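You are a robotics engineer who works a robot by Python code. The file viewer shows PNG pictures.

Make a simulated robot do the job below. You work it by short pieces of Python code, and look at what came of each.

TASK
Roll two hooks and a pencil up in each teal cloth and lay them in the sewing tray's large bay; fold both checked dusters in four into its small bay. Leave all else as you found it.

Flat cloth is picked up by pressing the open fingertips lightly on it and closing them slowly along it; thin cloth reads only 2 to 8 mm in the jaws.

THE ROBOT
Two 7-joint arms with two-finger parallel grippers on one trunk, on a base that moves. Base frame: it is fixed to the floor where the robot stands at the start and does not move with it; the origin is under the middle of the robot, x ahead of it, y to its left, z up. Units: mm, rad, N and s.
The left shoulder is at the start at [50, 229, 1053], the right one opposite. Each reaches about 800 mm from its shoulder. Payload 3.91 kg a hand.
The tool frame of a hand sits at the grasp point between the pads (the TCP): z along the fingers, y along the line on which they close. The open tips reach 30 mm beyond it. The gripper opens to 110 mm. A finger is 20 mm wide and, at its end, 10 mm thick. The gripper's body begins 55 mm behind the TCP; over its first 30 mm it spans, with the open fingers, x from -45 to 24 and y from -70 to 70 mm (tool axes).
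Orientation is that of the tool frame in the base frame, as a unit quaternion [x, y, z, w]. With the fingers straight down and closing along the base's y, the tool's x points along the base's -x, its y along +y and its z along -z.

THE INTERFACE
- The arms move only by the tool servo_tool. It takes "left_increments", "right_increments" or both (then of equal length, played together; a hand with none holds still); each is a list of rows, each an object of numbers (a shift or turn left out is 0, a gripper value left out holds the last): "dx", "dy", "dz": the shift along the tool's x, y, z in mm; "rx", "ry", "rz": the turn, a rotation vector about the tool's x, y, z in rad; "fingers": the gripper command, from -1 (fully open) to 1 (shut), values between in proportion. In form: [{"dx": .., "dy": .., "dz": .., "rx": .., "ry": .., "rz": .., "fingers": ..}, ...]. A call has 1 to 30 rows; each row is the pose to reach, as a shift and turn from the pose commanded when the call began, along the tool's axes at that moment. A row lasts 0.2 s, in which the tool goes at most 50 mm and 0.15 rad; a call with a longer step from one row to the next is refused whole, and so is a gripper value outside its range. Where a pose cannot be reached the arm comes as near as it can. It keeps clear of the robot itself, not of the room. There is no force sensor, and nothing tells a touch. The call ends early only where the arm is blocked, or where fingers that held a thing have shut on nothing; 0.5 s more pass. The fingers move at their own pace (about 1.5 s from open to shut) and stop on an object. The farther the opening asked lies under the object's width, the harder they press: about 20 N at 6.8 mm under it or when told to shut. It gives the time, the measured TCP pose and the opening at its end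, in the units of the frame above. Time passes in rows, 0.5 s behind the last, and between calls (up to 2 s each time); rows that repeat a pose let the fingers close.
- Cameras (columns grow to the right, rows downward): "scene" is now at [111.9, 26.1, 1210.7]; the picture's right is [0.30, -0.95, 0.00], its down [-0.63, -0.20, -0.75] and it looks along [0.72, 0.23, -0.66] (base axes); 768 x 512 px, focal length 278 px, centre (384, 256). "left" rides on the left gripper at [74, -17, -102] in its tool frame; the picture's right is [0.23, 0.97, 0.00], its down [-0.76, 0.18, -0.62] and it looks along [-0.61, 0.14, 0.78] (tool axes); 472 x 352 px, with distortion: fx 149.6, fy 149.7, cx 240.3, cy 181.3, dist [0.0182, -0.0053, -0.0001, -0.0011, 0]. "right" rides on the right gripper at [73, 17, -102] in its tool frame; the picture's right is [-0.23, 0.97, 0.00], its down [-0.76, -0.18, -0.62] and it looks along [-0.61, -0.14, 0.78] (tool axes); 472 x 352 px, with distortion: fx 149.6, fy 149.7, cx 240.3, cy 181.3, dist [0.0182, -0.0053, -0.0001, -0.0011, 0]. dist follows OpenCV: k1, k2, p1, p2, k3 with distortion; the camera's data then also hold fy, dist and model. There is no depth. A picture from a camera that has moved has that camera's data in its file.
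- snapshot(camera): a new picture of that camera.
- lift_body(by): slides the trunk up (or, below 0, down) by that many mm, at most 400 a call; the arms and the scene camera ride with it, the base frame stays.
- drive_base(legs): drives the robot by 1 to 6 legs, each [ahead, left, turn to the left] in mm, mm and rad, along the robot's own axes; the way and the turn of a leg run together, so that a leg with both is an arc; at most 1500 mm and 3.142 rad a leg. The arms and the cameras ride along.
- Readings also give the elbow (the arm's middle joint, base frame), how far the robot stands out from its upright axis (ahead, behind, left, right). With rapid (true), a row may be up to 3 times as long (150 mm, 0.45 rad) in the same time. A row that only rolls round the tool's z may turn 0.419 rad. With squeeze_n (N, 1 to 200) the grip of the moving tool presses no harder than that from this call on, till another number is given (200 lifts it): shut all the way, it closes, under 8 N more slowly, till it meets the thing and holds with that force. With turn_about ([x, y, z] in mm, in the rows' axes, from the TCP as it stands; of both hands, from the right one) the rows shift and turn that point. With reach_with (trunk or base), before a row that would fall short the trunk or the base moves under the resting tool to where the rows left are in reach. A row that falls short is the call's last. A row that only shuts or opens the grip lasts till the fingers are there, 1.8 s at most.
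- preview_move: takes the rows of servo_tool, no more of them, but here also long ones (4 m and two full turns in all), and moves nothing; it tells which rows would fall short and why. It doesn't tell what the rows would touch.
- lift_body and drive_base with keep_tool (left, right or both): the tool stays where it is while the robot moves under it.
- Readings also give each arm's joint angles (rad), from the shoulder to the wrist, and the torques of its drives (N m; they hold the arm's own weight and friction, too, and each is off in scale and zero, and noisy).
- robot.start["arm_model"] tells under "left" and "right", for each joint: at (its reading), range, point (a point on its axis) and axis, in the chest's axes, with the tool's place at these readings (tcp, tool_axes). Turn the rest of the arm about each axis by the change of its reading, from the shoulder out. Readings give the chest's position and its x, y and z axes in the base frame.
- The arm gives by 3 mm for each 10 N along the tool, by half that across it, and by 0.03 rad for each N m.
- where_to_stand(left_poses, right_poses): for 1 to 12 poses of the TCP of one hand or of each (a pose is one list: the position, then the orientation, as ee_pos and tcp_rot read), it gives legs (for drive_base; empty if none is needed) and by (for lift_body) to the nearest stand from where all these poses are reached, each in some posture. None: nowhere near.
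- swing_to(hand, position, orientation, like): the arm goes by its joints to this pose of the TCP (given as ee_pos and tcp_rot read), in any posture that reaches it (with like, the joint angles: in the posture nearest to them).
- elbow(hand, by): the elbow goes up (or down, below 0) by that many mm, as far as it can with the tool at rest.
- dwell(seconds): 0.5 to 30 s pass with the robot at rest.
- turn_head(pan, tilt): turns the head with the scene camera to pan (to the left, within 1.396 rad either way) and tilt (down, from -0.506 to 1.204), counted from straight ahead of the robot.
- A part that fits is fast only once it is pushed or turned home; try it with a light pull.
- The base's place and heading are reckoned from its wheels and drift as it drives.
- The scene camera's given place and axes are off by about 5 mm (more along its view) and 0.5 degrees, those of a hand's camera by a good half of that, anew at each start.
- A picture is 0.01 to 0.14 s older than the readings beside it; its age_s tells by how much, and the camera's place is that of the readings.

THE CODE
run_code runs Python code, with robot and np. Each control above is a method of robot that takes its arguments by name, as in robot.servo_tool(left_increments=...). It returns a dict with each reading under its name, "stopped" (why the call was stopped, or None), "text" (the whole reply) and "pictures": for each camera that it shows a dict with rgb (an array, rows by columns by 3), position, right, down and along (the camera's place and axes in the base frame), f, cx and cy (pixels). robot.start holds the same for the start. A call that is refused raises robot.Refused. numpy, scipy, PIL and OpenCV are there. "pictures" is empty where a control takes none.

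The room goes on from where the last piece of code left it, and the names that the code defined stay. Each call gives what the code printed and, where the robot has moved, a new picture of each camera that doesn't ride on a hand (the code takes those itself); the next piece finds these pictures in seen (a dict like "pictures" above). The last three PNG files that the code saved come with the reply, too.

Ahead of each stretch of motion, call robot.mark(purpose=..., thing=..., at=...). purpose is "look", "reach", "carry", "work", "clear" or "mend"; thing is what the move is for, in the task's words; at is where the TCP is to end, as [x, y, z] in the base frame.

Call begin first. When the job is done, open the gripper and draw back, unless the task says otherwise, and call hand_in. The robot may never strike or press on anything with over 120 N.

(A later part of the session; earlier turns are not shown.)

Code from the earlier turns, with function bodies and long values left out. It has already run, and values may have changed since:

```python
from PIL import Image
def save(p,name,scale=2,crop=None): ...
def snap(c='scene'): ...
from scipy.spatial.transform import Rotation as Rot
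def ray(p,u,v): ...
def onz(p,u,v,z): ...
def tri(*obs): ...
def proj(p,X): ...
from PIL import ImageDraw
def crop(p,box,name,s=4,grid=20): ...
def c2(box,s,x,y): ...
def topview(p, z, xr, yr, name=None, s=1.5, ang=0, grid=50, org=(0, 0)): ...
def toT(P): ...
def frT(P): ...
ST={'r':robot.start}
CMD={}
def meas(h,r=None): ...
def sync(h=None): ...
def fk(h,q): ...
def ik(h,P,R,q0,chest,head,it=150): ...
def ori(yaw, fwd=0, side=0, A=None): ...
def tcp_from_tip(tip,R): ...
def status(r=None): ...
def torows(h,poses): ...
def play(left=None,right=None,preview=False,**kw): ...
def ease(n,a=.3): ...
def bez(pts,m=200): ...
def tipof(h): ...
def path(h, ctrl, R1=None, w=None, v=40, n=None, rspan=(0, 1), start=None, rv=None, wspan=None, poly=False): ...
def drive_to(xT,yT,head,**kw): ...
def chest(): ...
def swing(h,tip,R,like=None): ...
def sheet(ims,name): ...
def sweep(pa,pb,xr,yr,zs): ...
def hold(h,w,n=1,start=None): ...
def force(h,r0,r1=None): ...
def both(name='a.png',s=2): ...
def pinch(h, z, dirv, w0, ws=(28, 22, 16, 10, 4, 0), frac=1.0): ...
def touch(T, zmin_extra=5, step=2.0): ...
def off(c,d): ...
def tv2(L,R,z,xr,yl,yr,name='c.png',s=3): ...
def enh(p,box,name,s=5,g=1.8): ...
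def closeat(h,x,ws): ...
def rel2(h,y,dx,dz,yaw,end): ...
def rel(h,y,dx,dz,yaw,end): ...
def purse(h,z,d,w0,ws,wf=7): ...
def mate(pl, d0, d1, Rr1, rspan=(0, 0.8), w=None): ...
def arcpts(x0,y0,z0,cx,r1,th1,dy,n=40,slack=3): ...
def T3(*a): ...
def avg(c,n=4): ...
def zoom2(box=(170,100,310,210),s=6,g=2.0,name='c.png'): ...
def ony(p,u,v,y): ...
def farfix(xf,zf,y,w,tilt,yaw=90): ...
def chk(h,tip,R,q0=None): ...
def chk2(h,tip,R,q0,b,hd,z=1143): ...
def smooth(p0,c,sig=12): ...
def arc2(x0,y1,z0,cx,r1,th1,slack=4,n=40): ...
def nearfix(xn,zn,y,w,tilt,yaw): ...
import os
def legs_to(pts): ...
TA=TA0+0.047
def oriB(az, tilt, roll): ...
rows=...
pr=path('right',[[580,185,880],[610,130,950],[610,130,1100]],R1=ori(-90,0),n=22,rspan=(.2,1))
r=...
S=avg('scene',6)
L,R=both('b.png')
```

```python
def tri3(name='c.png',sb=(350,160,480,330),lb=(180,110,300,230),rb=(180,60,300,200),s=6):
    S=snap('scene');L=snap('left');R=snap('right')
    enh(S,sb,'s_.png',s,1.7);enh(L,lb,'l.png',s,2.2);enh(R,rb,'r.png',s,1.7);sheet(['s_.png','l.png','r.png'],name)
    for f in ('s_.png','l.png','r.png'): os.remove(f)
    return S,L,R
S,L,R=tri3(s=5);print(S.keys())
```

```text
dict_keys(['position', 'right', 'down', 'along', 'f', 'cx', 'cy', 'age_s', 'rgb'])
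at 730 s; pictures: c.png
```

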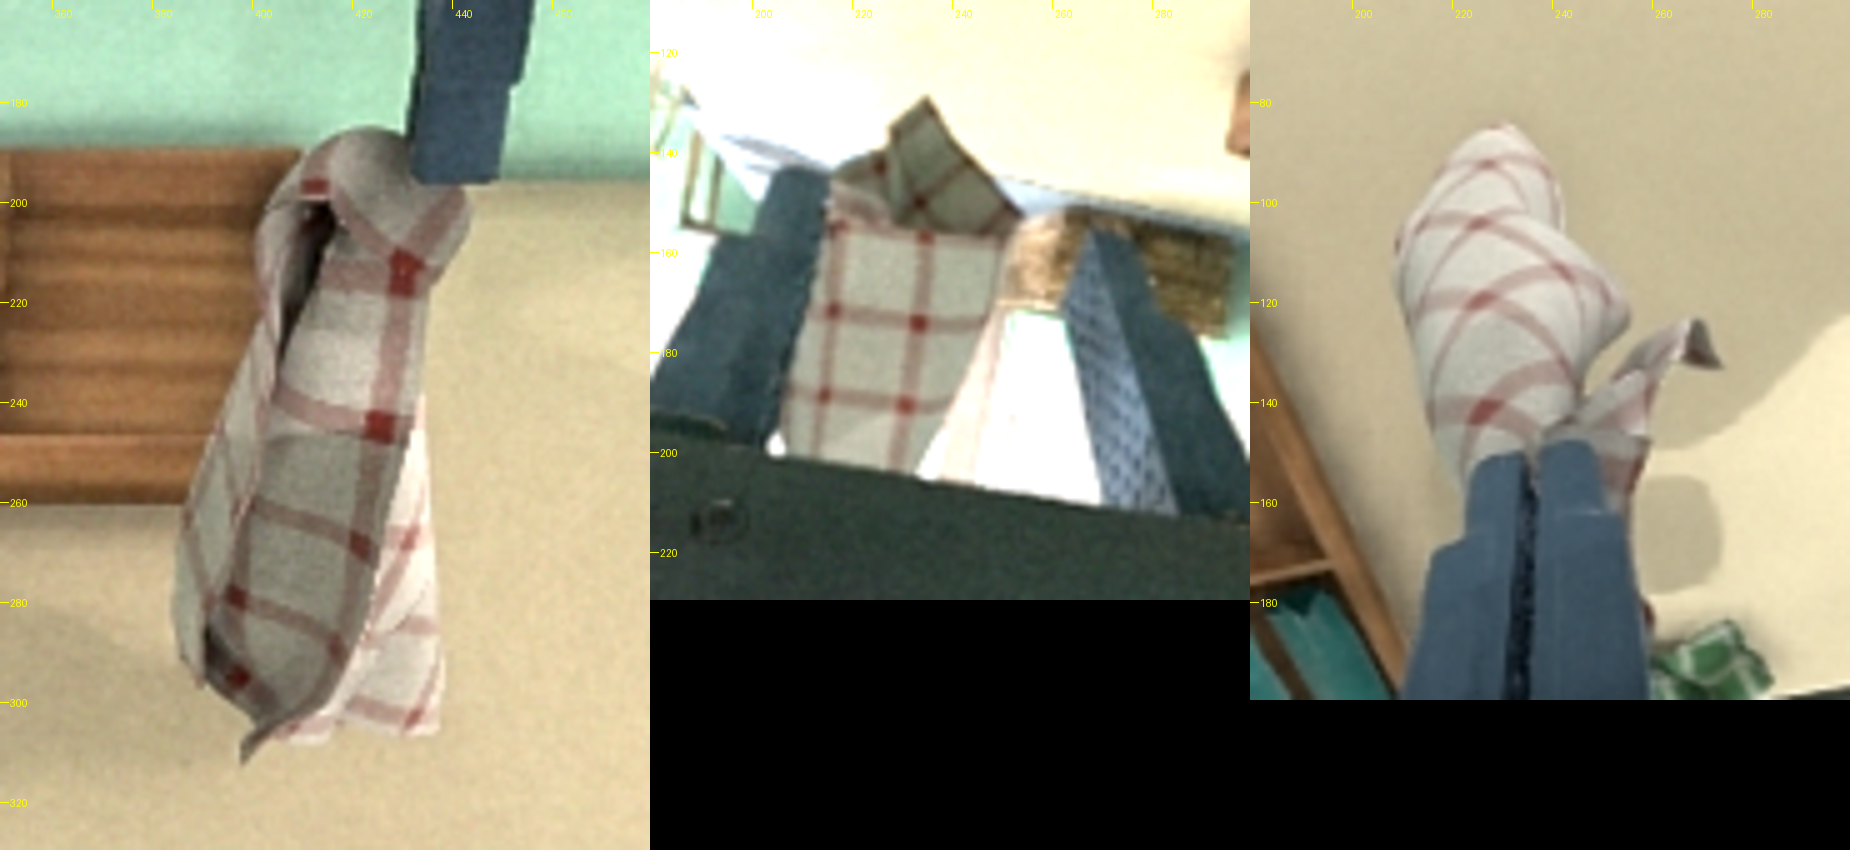

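```python
r=robot.dwell(seconds=4);ST['r']=r
S,L,R=tri3(s=5)
S_b=snap('scene');print(np.abs(S_b['rgb'][240:320,380:445].astype(float)-S['rgb'][240:320,380:445]).mean(),np.abs(S_b['rgb'][240:320,480:545].astype(float)-S['rgb'][240:320,480:545]).mean())
```

```text
2.000320512820513 1.973525641025641
at 735 s; pictures: scene, c.png
```

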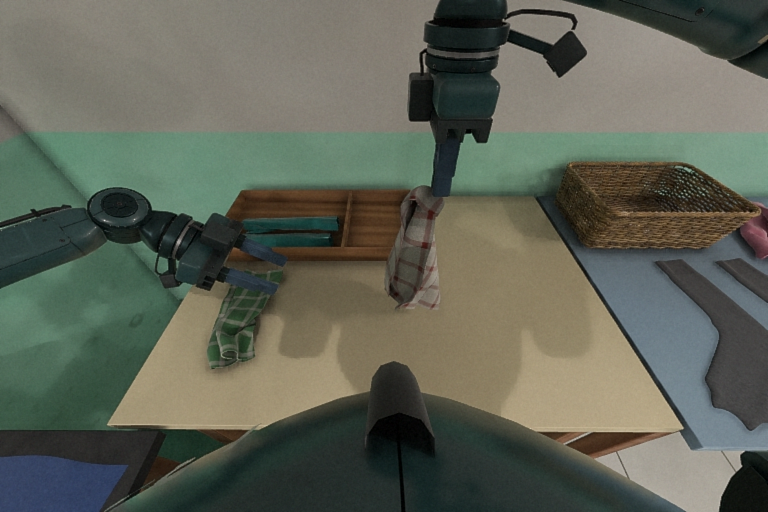

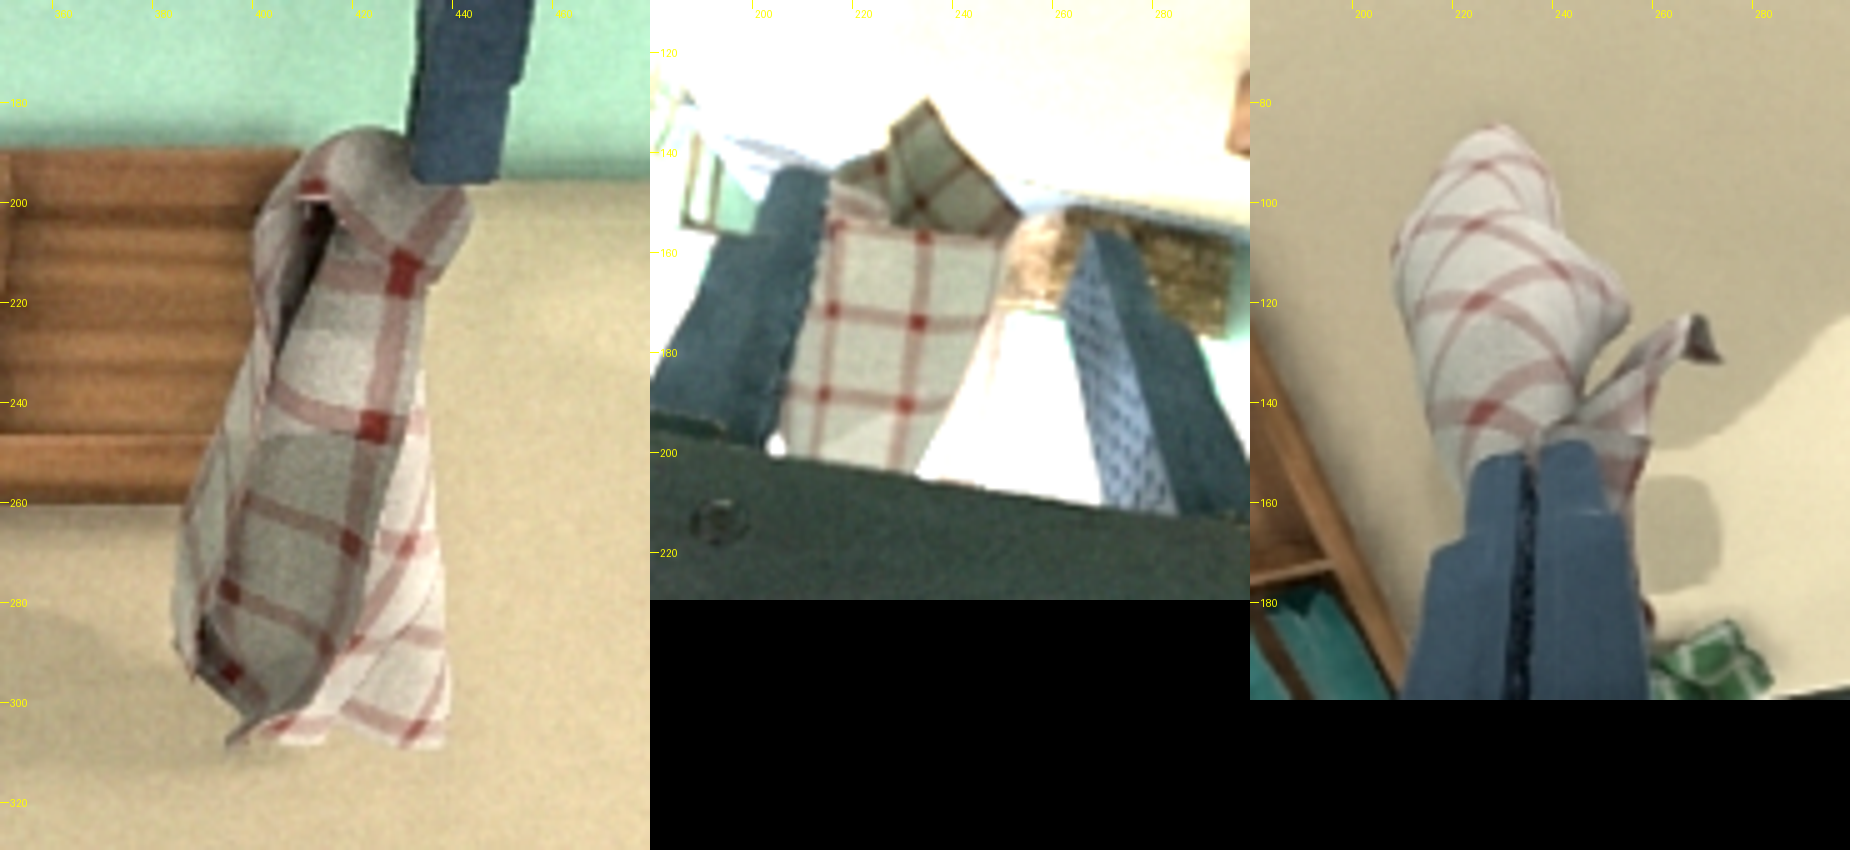

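```python
S=snap('scene');R=snap('right');L=snap('left')
enh(S,(375,250,445,320),'l.png',12,2.0);enh(R,(225,105,295,175),'r.png',12,1.7);sheet(['l.png','r.png'],'c.png');os.remove('l.png');os.remove('r.png')
enh(L,(195,120,265,210),'zl.png',10,2.0)
```

```text
at 735 s; pictures: c.png, zl.png
```

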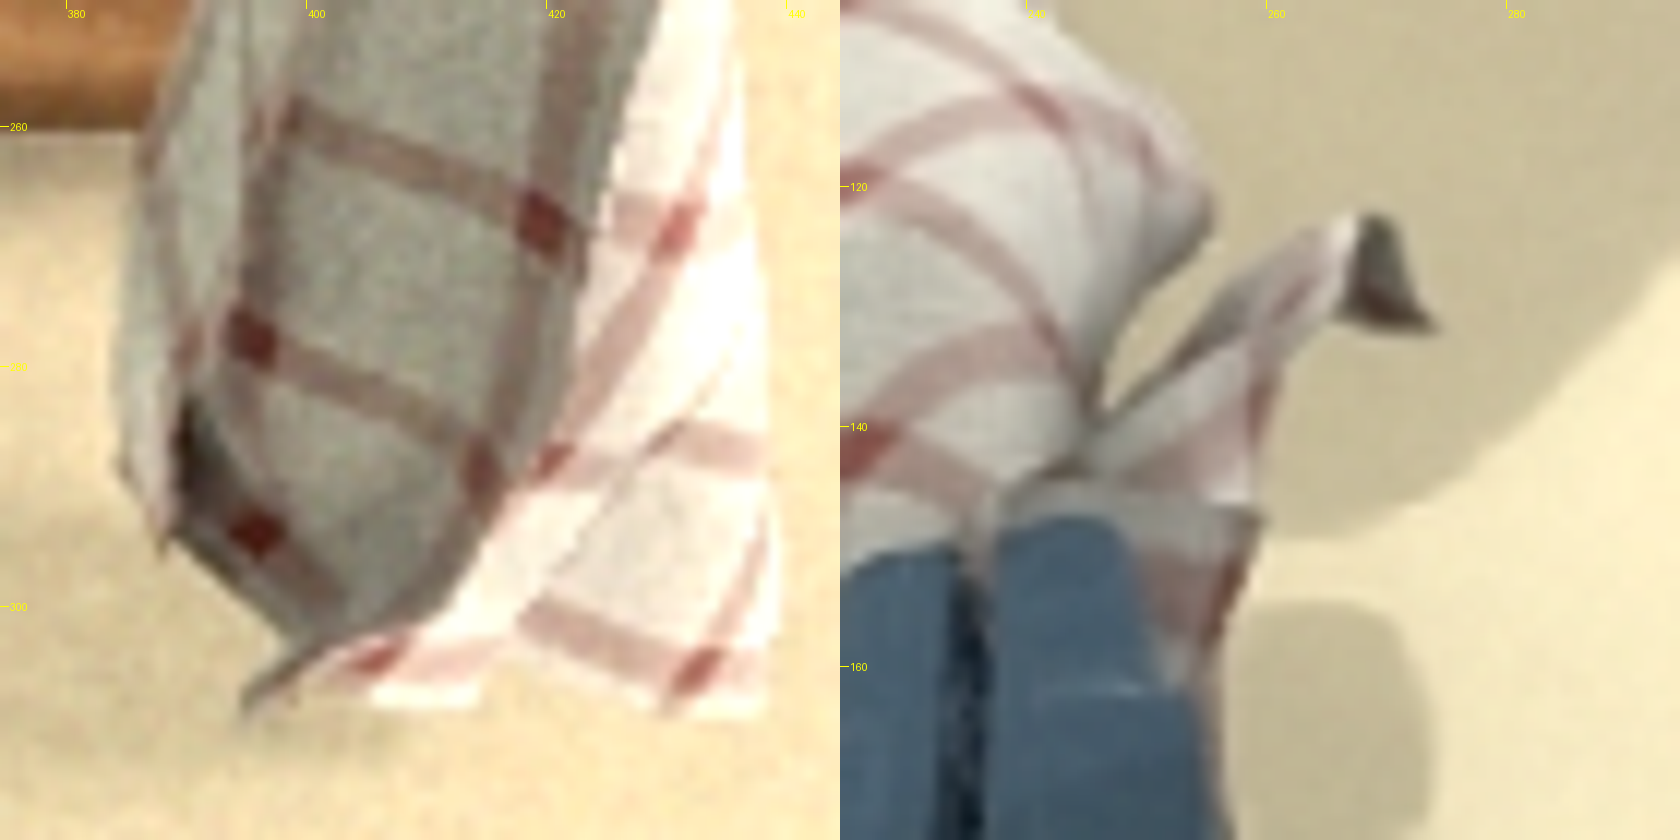

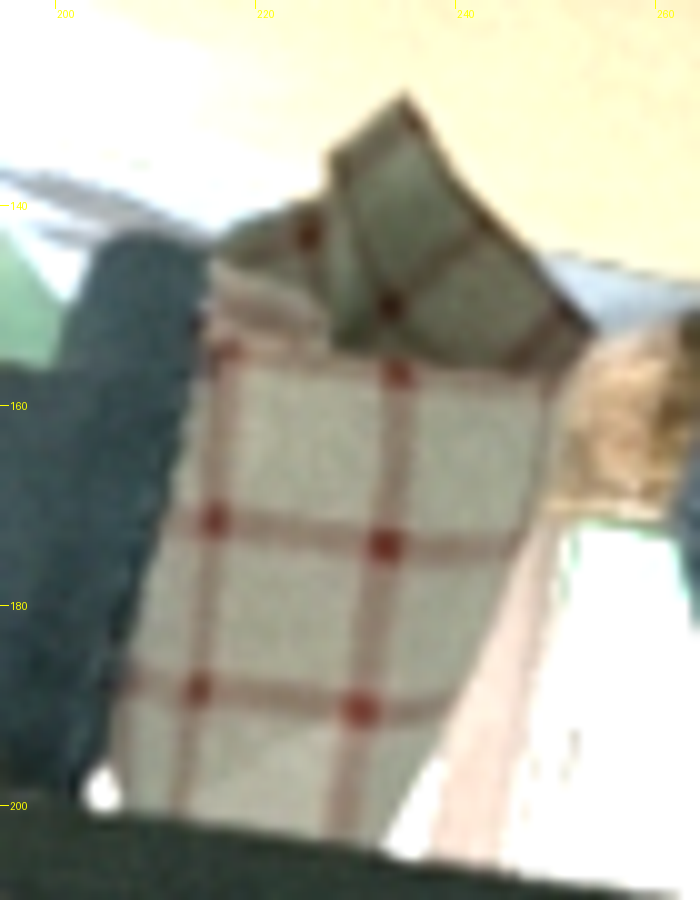

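```python
for nm,a,b,c in [('tip',(395,309),(274.3,132),R),('bend',(410,300),(268.5,122.5),R),('sq4',(414.5,289.5),(263,127.5),R),('sq3',(419.5,268),(259.5,133),R),('inner',(399,303),(266,130.5),R),('sq',(430,214),(257.5,152),R),('left low',(388,295),(214.5,146),L),('lowest',(430,309),(235,129),L),('lowest R',(430,309),(229,84.5),R)]:
    x,e=tri((S,)+a,(c,)+b);print(nm,toT(x).round(1),e)
for nm,(u,v) in [('tip',(395,309)),('hem',(422,282)),('sqL',(395.5,278)),('sqL2',(396,294)),('left low',(388,295))]:
    print(nm,[toT(onz(S,u,v,z)).round().tolist() for z in (900,930,960)])
```

```text
tip [550.7 178.5 934.4] [1.8, 1.8]
bend [561.1 155.1 942.7] [1.1, 1.1]
sq4 [571.6 152.1 959.1] [5.2, 5.2]
sq3 [581.2 146.4 996.7] [4.4, 4.4]
inner [565.8 172.6 929.6] [2.8, 2.8]
sq [ 592.1  136.9 1082.5] [0.4, 0.4]
left low [581.5 189.1 905.1] [12.8, 12.8]
lowest [614.3 104.7 830.4] [3.6, 3.6]
lowest R [630.4  96.1 809.4] [4.2, 4.2]
tip [[572.0, 176.0, 900.0], [553.0, 177.0, 930.0], [533.0, 178.0, 960.0]]
hem [[630.0, 125.0, 900.0], [606.0, 130.0, 930.0], [582.0, 136.0, 960.0]]
sqL [[639.0, 173.0, 900.0], [614.0, 175.0, 930.0], [590.0, 176.0, 960.0]]
sqL2 [[603.0, 173.0, 900.0], [581.0, 175.0, 930.0], [559.0, 176.0, 960.0]]
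left low [[601.0, 187.0, 900.0], [579.0, 188.0, 930.0], [557.0, 188.0, 960.0]]
at 735 s; pictures: none, as the robot has not moved
```

```python
Rt=ori(35,0,-55);print((Rot.from_euler('z',-TA)*Rt).as_matrix().round(2))
zf=toT(Rt.as_matrix()[:,2])
tab=np.array([610+22,130+62,936.])
pre=tab-zf*55;print(pre)
robot.mark(purpose='reach',thing='red-checked duster, second corner',at=frT(tab-zf*18).round().tolist())
pr=path('right',[[610,130,1100]],R1=ori(-165,0),n=18)
pl=path('left',[[625,300,975],pre],R1=Rt,w=40,n=18)
r=play(left=pl,right=pr,preview=True)
if 'every row' in r['text']:
    r=play(left=pl,right=pr);status()
```

```text
[[ 0.82  0.57  0.  ]
 [ 0.33 -0.47 -0.82]
 [-0.47  0.67 -0.57]]
[632.         237.05336244 967.546704  ]
every row is in reach
left tipT [632.6 236.7 967.3] w 40.5 err [ 0.5 -0.4 -0.2] 0.005 q [ 1.23  0.9  -1.3   1.9   2.01 -0.88 -1.78] tq [15.51, 1.24, 6.51, 1.57, 0.36, 0.73, 0.12]
right tipT [ 610.7  129.9 1100.3] w 1.8 err [ 0.7 -0.1  0.3] 0.004 q [ 2.06  0.44 -1.62  1.69  2.04 -1.68  1.01] tq [12.95, -0.12, 5.81, -2.41, -0.05, 0.3, 0.03]
t 738.7 stopped None base [153.0, 230.1, 0.225] chest [152.1, 231.2, 1143.4] out [510.0, 300.0, 530.0, 400.0]
at 739 s; pictures: scene
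```

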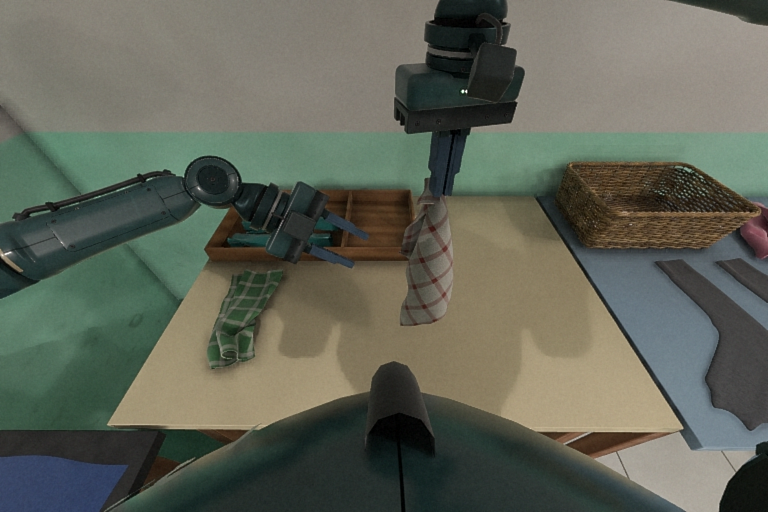

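```python
S,L,R=tri3(sb=(320,160,460,330),lb=(170,60,310,220),rb=(170,50,310,200),s=5)
```

```text
at 740 s; pictures: none, as the robot has not moved
```

```python
S,L,R=tri3('c3.png',sb=(320,160,460,330),lb=(170,60,310,220),rb=(170,50,310,200),s=5);print(os.path.getsize('c3.png'))
```

```text
1002421
at 740 s; pictures: none, as the robot has not moved
```

```python
S,L,R=tri3('c.png',sb=(340,170,460,330),lb=(180,60,300,220),rb=(180,50,300,200),s=5)
```

```text
at 740 s; pictures: c.png
```

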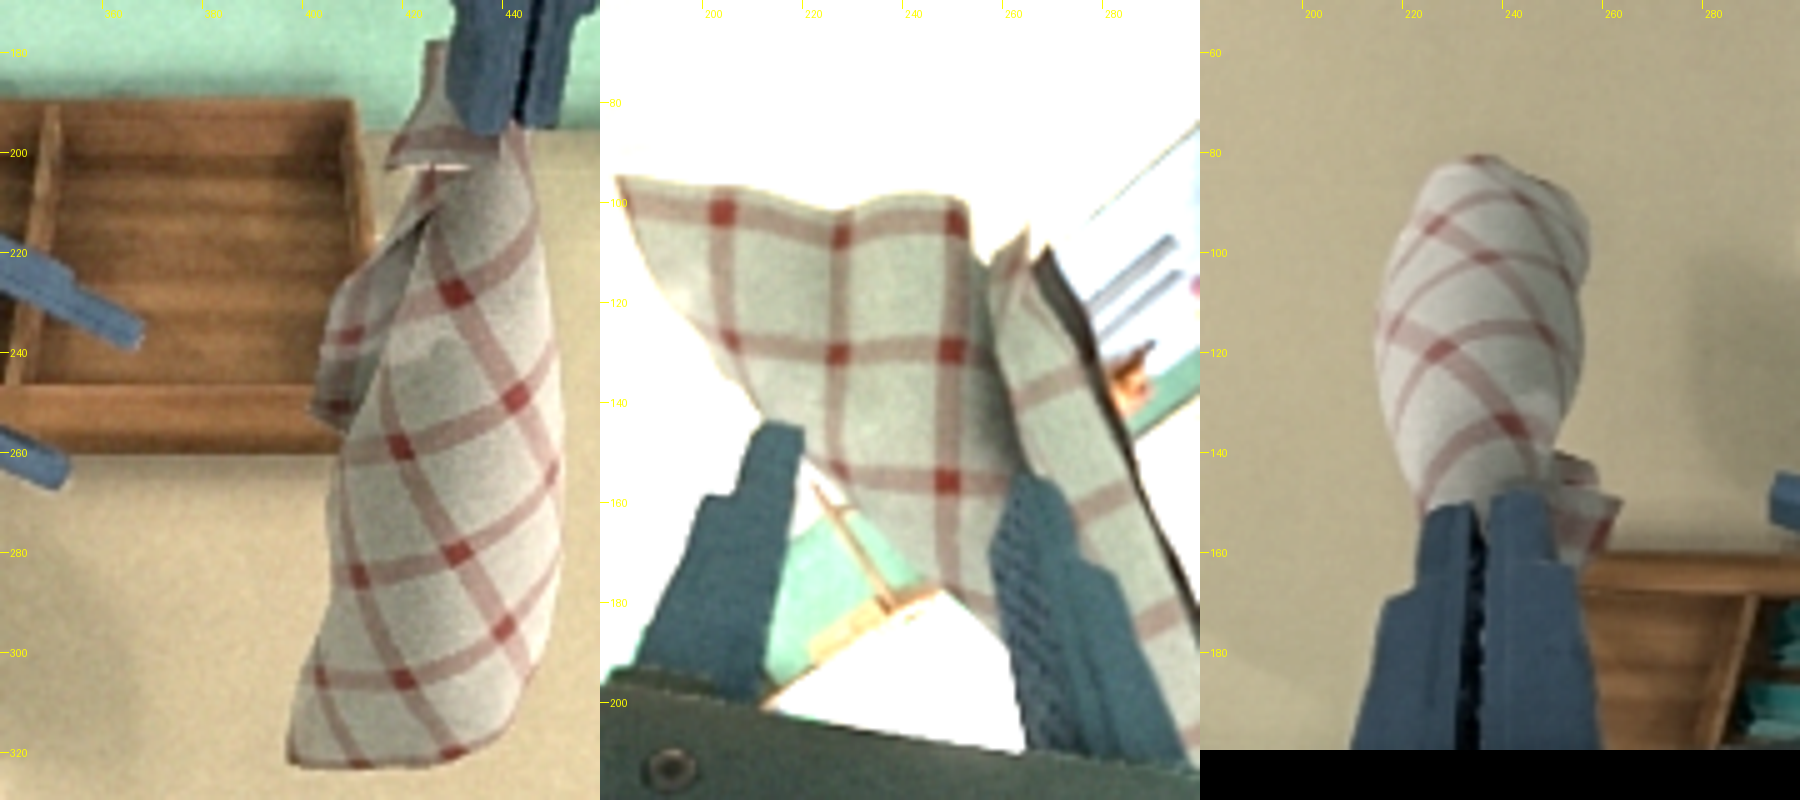

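```python
S=avg('scene',3);L=avg('left',3)
enh(S,(385,170,465,330),'l.png',7,1.7);enh(L,(170,80,350,240),'r.png',7,1.3);sheet(['l.png','r.png'],'c.png');os.remove('l.png');os.remove('r.png')
```

```text
at 740 s; pictures: c.png
```

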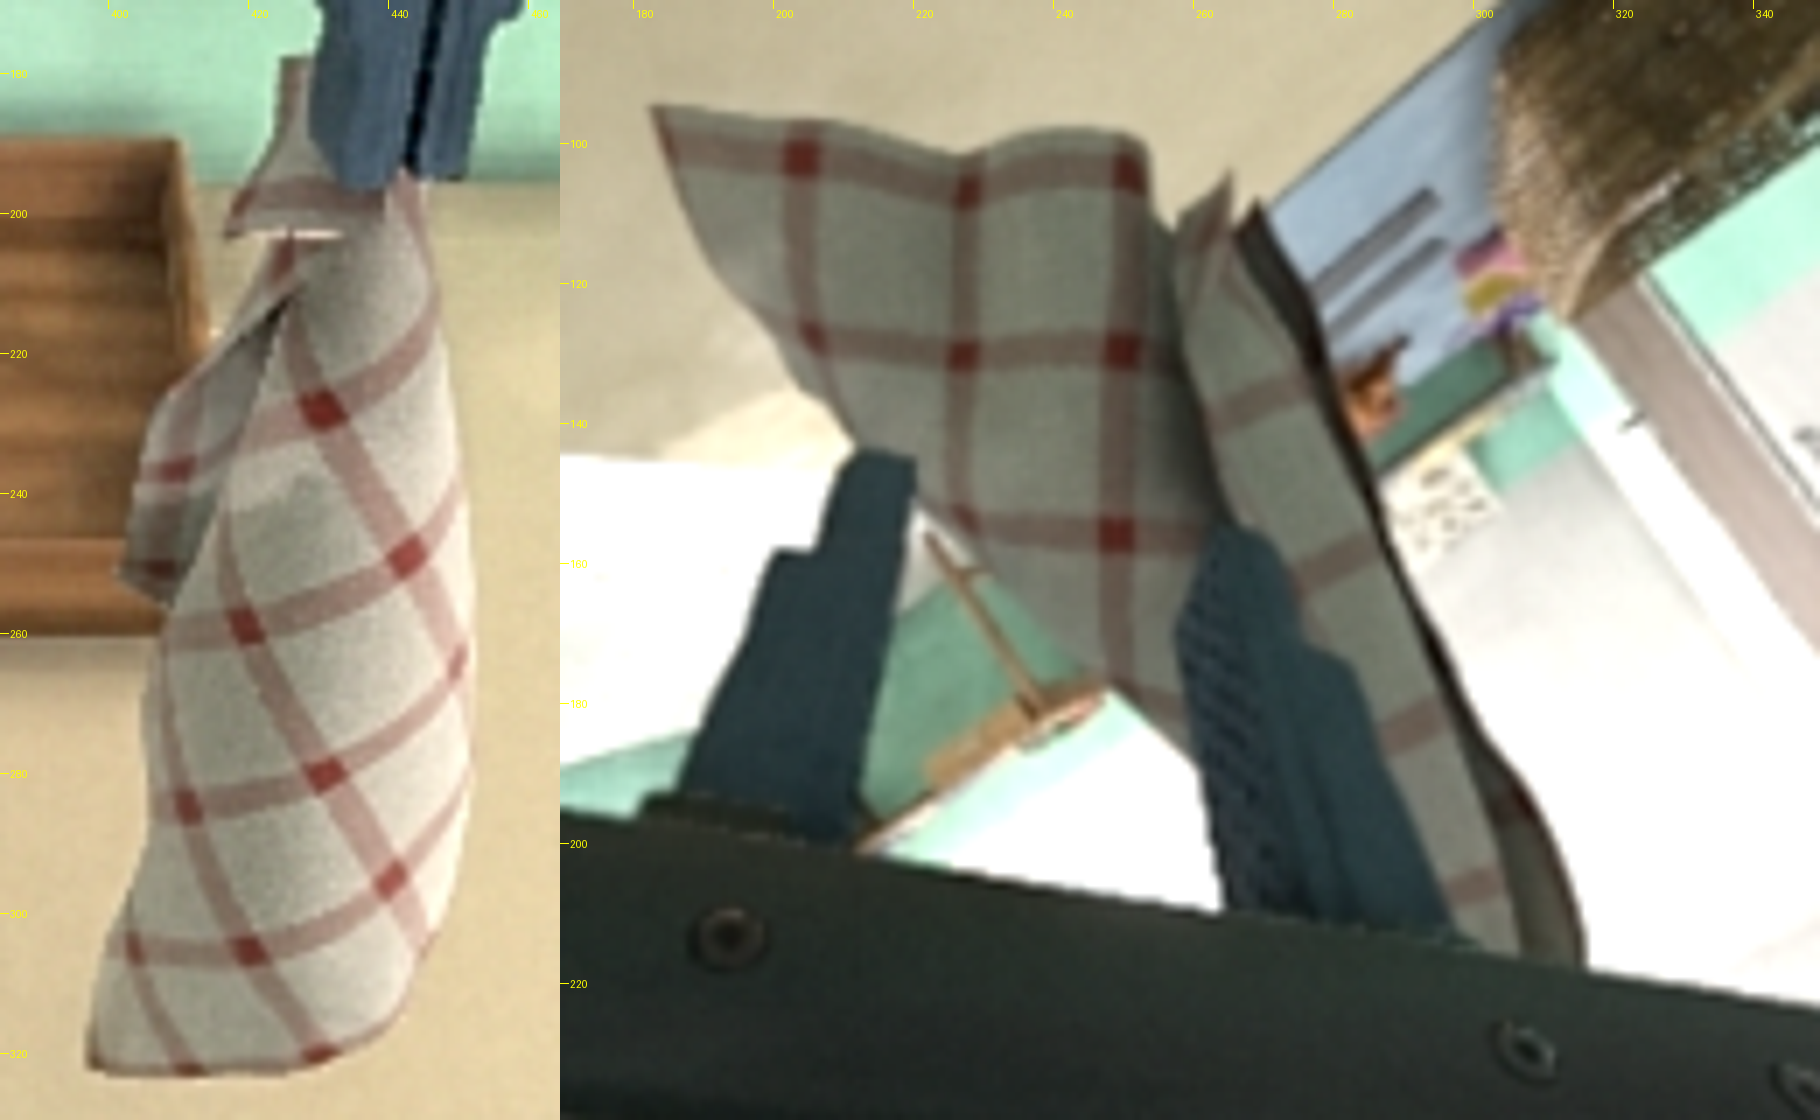

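```python
def epi(pa,uv,pb,ds=np.arange(100,700,4.)):
    o=np.array(pa['position']);d=onz(pa,*uv,o[2]-100 if True else 0)-o;d/=np.linalg.norm(d)
    P=o+ds[:,None]*d;return P,proj(pb,P)
def epishow(pa,pts,pb,box,name,s=7,g=1.3,ds=np.arange(250,620,10.)):
    enh(pb,box,name,s,g);I=Image.open(name);d=ImageDraw.Draw(I);cols=['red','blue','yellow','magenta','cyan','lime']
    for k,uv in enumerate(pts):
        P,U=epi(pa,uv,pb,ds);U=(U+.5-np.array(box[:2]))*s
        d.line([tuple(u) for u in U],fill=cols[k%6],width=1)
        for p_,u in list(zip(P,U))[::3]: d.text(tuple(u),str(int(p_[2])),fill=cols[k%6])
    I.save(name)
epishow(S,[(401.5,251),(407.5,251),(409.5,237),(397.5,321),(407,227)],L,(170,80,350,240),'c.png')
for nm,a,b in [('tip',(401.5,251),(265,104)),('tipB',(401.5,251),(269,109)),('lowest',(397.5,321),(183,95))]:
    x,e=tri((S,)+a,(L,)+b);print(nm,toT(x).round(1),e)
```

```text
tip [681.9 163.  919.8] [5.8, 5.8]
tipB [680.4 162.4 925.8] [2.6, 2.6]
lowest [591.9 171.4 822.3] [5.0, 5.0]
at 740 s; pictures: c.png
```

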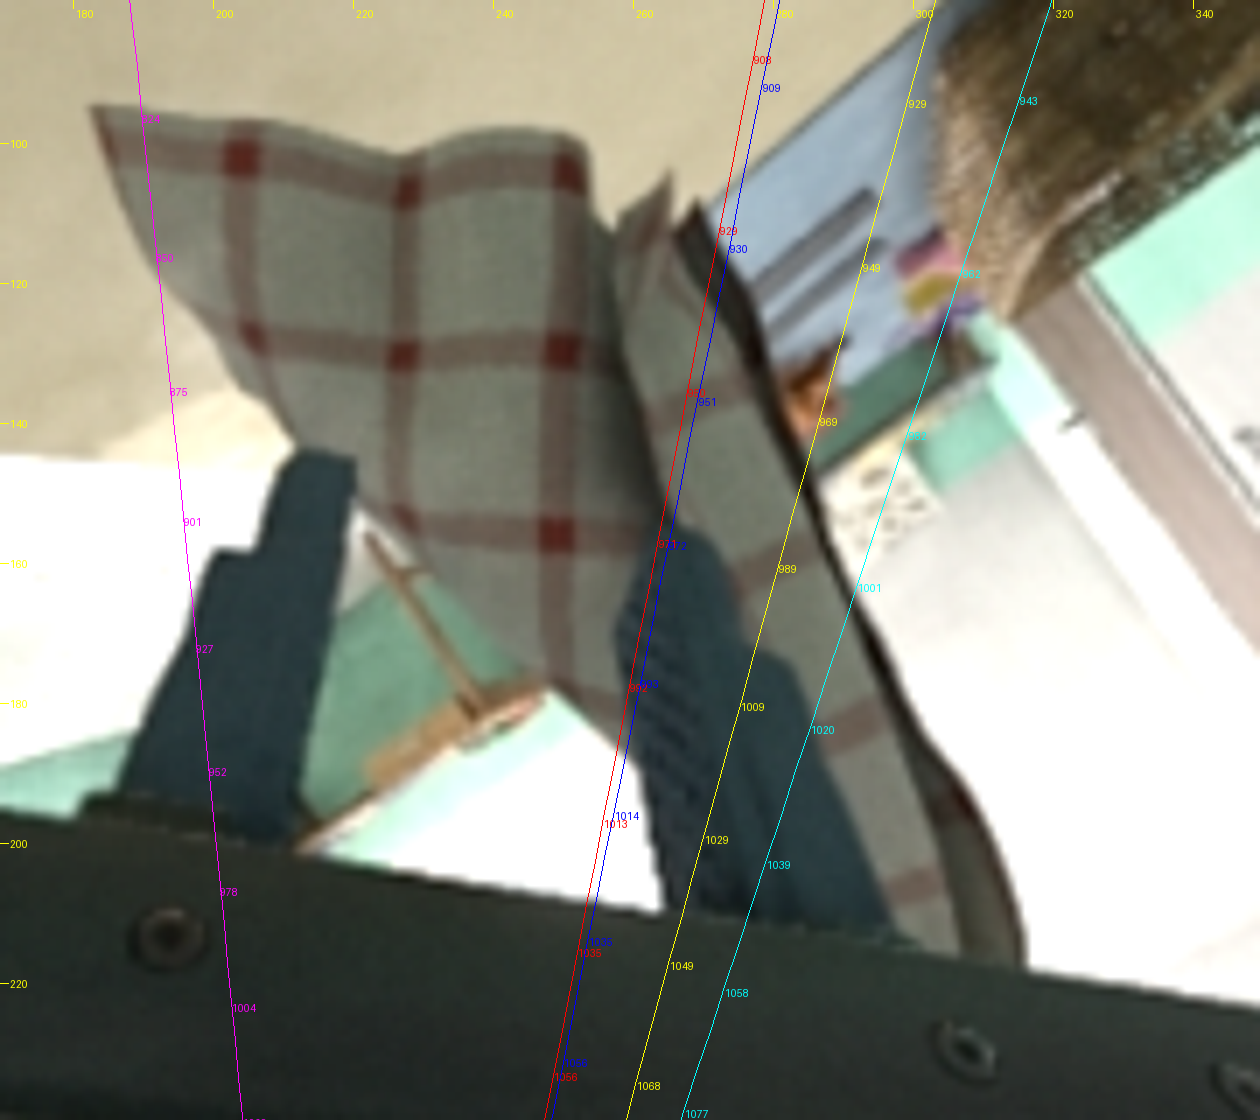

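```python
r=robot.dwell(seconds=2.5);ST['r']=r
S=snap('scene');L=snap('left')
enh(S,(365,170,465,330),'l.png',6,1.7);enh(L,(170,80,330,240),'r.png',6,1.3);sheet(['l.png','r.png'],'c.png');os.remove('l.png');os.remove('r.png')
```

```text
at 742 s; pictures: scene, c.png
```

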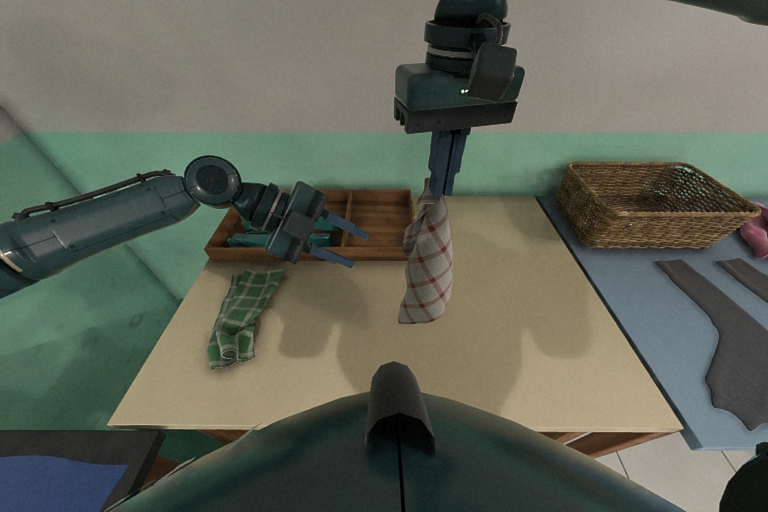

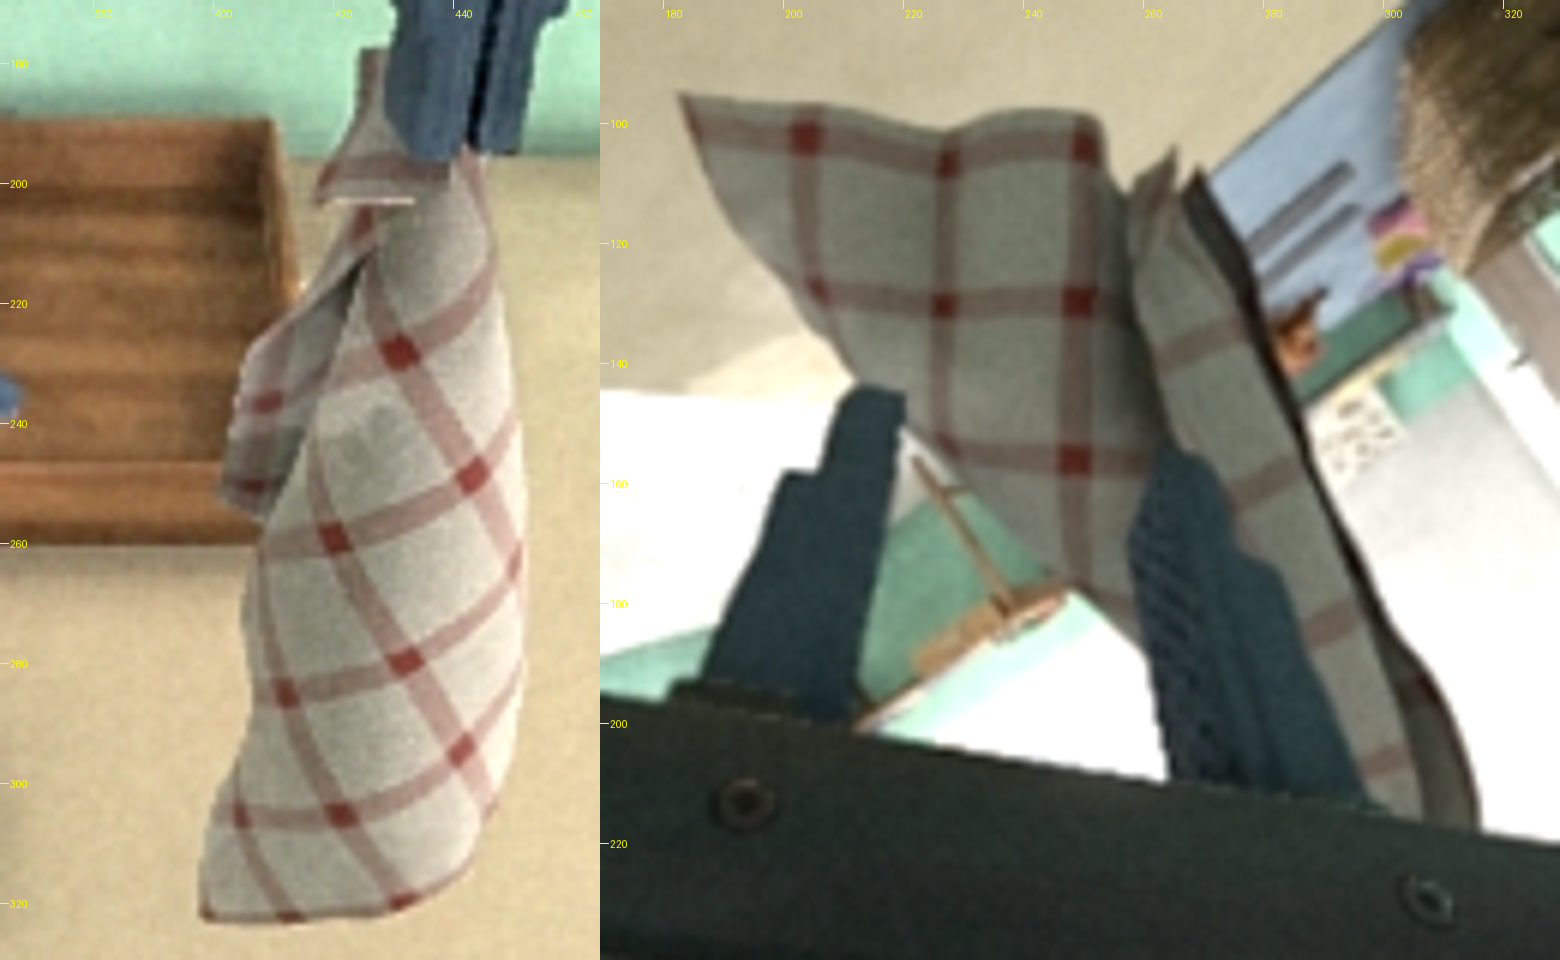

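```python
pr=path('right',[[610,130,1100]],R1=ori(-130,0),n=12)
pl=path('left',[[642,240,958]],n=12)
r=play(left=pl,right=pr)
```

```text
at 745 s; pictures: scene
```

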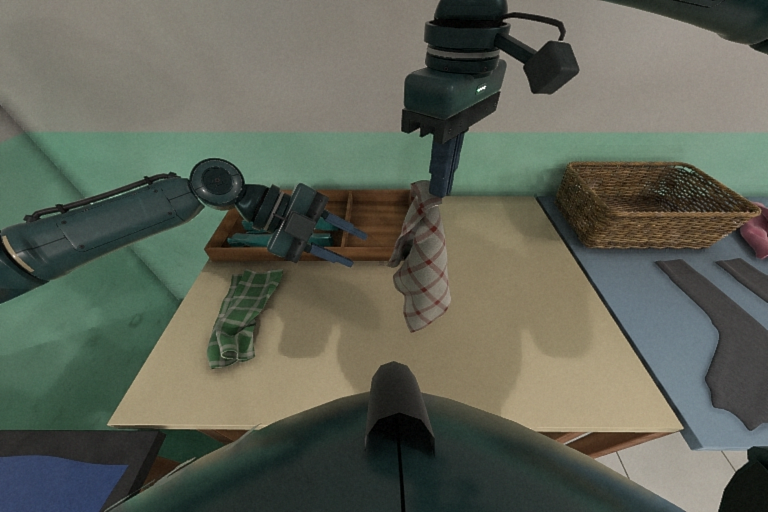

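```python
S=snap('scene');L=snap('left');R=snap('right')
enh(S,(345,200,445,320),'l.png',7,1.7);enh(L,(180,70,320,190),'r.png',7,1.3);sheet(['l.png','r.png'],'c.png');os.remove('l.png');os.remove('r.png')
enh(R,(220,90,320,190),'zr.png',7,1.6)
```

```text
at 745 s; pictures: c.png, zr.png
```

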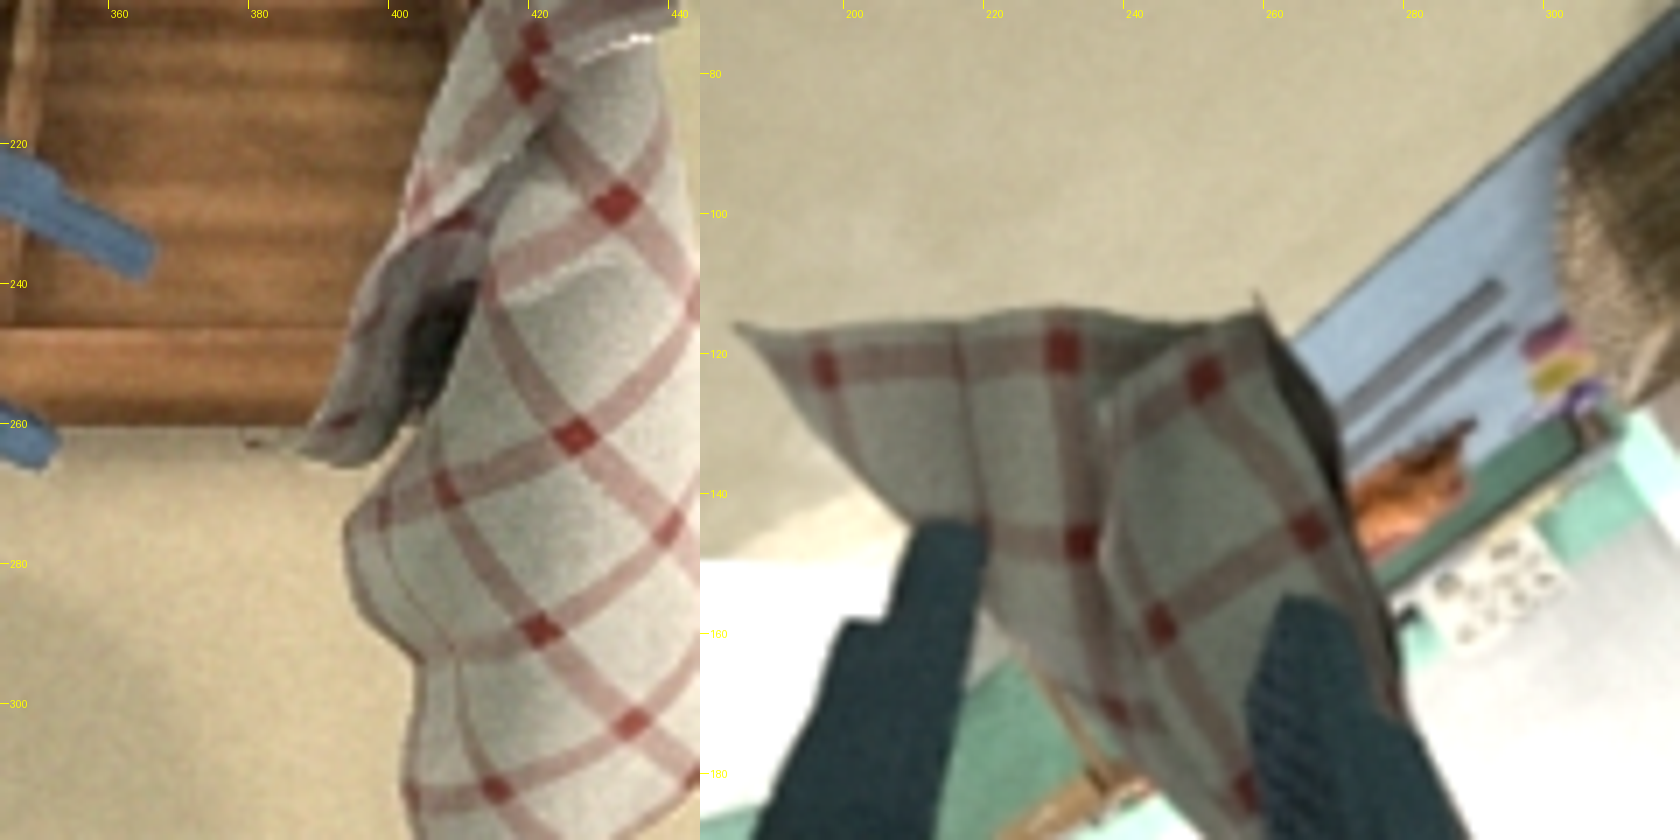

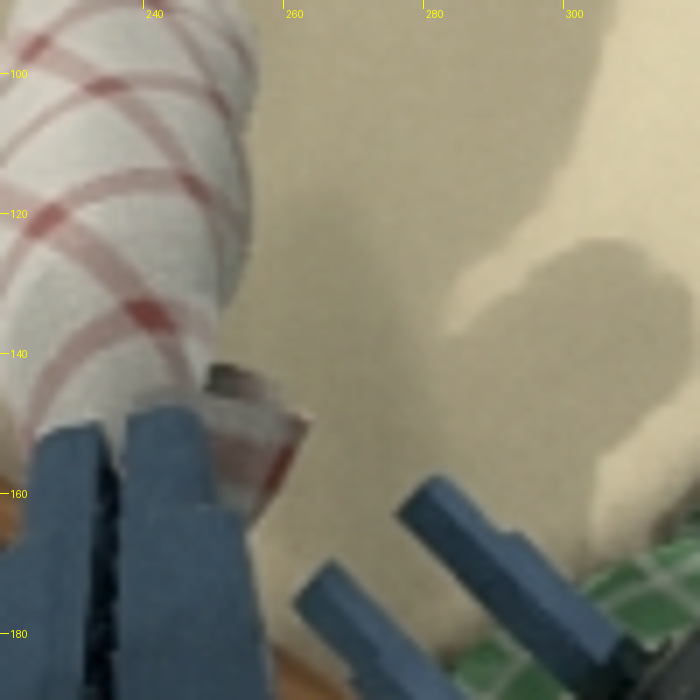

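```python
p,R_=meas('left');M=R_.as_matrix();w=ST['r']['left_grip_width']
for s_ in (1,-1):
    t=p+30*M[:,2]+s_*(w/2+5)*M[:,1];print('finger',toT(t).round(),proj(S,t[None]).round(1),proj(L,t[None]).round(1))
for nm,a,b in [('tip',(379.5,262.5),(237,128)),('sqA',(393,259.5),(251.5,123.5)),('sqB',(397,244),(245,159)),('lowest',(411,332),(184.5,116))]:
    x,e=tri((S,)+a,(L,)+b);print(nm,toT(x).round(1),e, 'tool',(M.T@(x-p)).round(1))
epishow(S,[(379.5,262.5),(393,259.5),(397,244),(394,266),(410,231)],L,(200,90,300,190),'c.png',s=9)
```

```text
finger [657. 228. 976.] [[364.2 241.1]] [[264.1 162.5]]
finger [628. 252. 942.] [[350.3 267.3]] [[215.2 152.4]]
tip [651.  204.3 923.2] [4.4, 4.4] tool [11.8 -2.2 79.3]
sqA [662.7 178.7 920.7] [2.8, 2.8] tool [ 14.1  14.9 101.7]
sqB [638.4 178.6 964.4] [17.2, 17.2] tool [-26.3  30.3  76.6]
lowest [569.7 147.3 818.8] [6.0, 6.0] tool [-24.7 -92.1 185.8]
at 745 s; pictures: c.png
```

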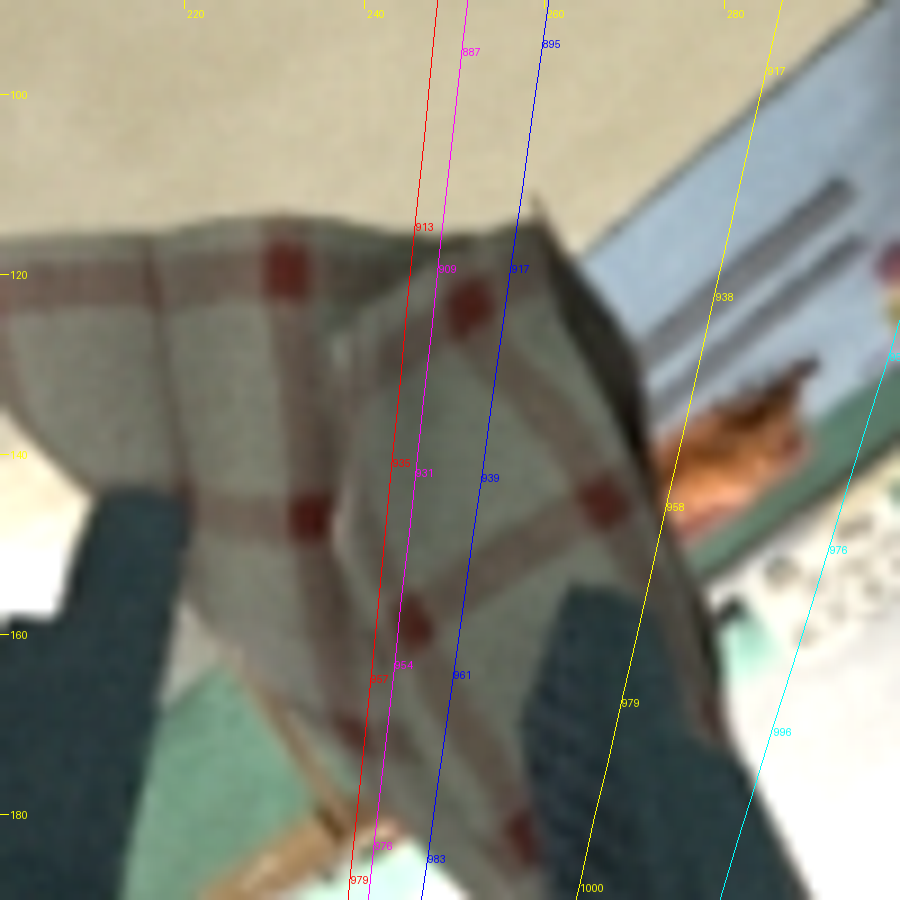

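```python
do=np.array([-1.8,3.5])
for nm,a,b in [('tip',(379.5,262.5),(237,128)),('tip2',(379.5,262.5),(239,131)),('sqA',(393,259.5),(251.5,123.5)),('bend',(394,266),(237,149)),('lowest',(411,332),(184.5,116))]:
    x,e=tri((S,)+tuple(np.array(a)+do),(L,)+b);print(nm,toT(x).round(1),e, 'tool',(M.T@(x-p)).round(1))
S=avg('scene',6);L=avg('left',6)
enh(S,(365,225,425,285),'l.png',14,1.9);enh(L,(220,105,280,165),'r.png',14,1.9);sheet(['l.png','r.png'],'c.png');os.remove('l.png');os.remove('r.png')
```

```text
tip [648.6 206.1 921.1] [0.9, 0.9] tool [11.5 -5.8 79.1]
tip2 [647.4 205.4 924.3] [0.5, 0.5] tool [ 8.8 -4.1 77.8]
sqA [660.4 180.9 918.7] [0.8, 0.8] tool [ 13.9  11.2 101.1]
bend [626.4 181.1 935. ] [2.2, 2.2] tool [-21.5   2.5  91.5]
lowest [566.8 148.4 816.3] [2.5, 2.5] tool [-25.6 -96.  186.4]
at 745 s; pictures: c.png
```

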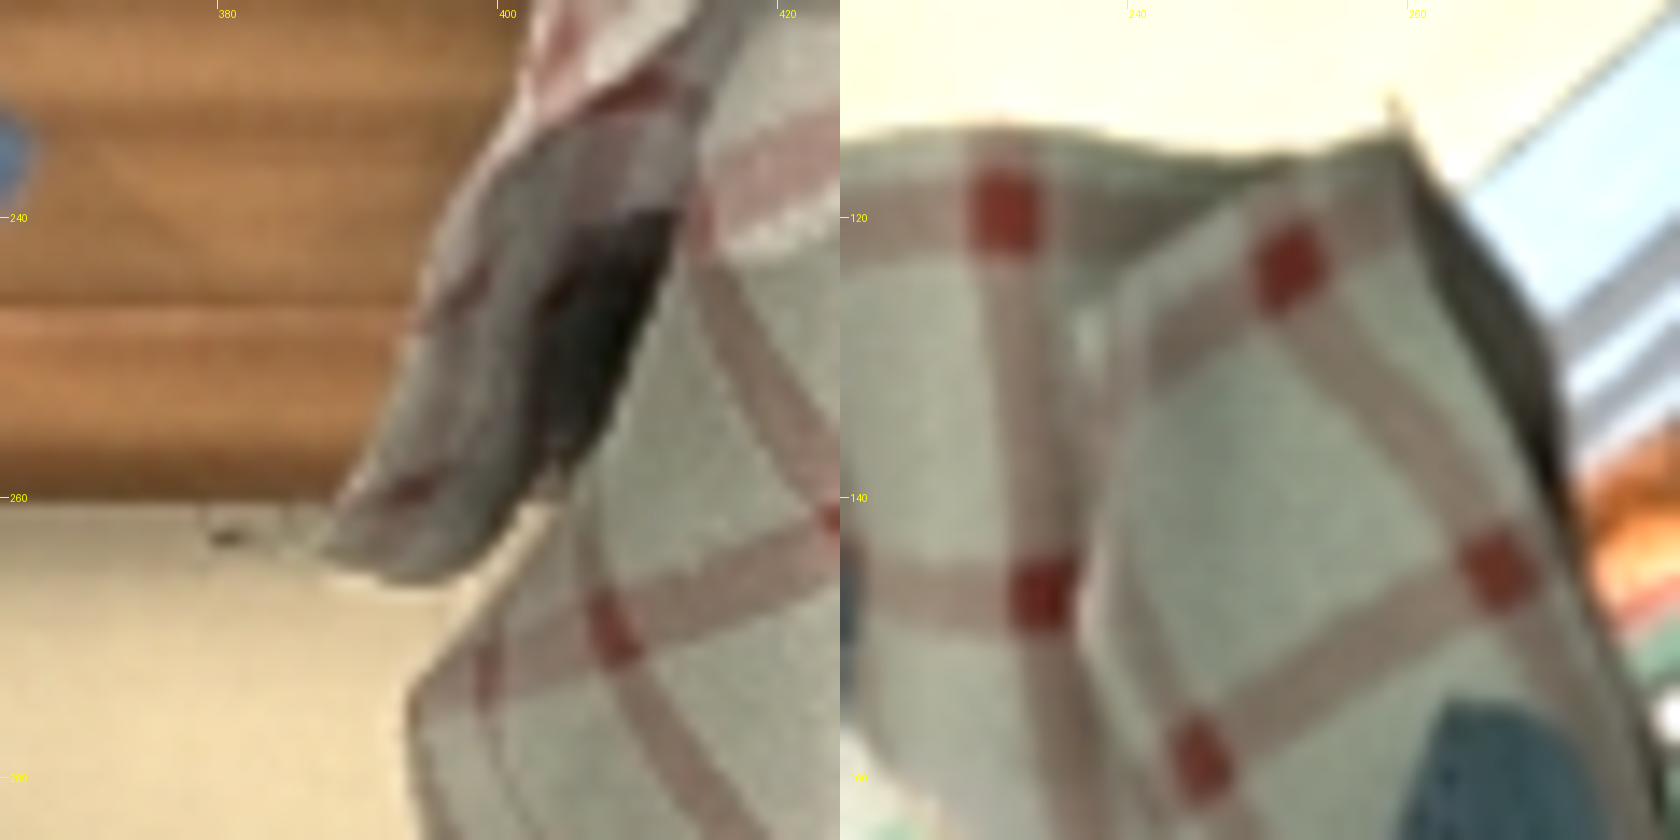

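```python
p,R_=CMD['left'];M=R_.as_matrix()
tip=toT(p+M@np.array([0,5,100.]));print(tip)
r=play(left=path('left',[tip],n=7))
S=snap('scene');L=snap('left')
enh(S,(345,215,435,295),'l.png',9,1.9);enh(L,(195,115,295,205),'r.png',8,1.7);sheet(['l.png','r.png'],'c.png');os.remove('l.png');os.remove('r.png')
```

```text
[644.86788218 180.31012535 921.20469981]
at 747 s; pictures: scene, c.png
```

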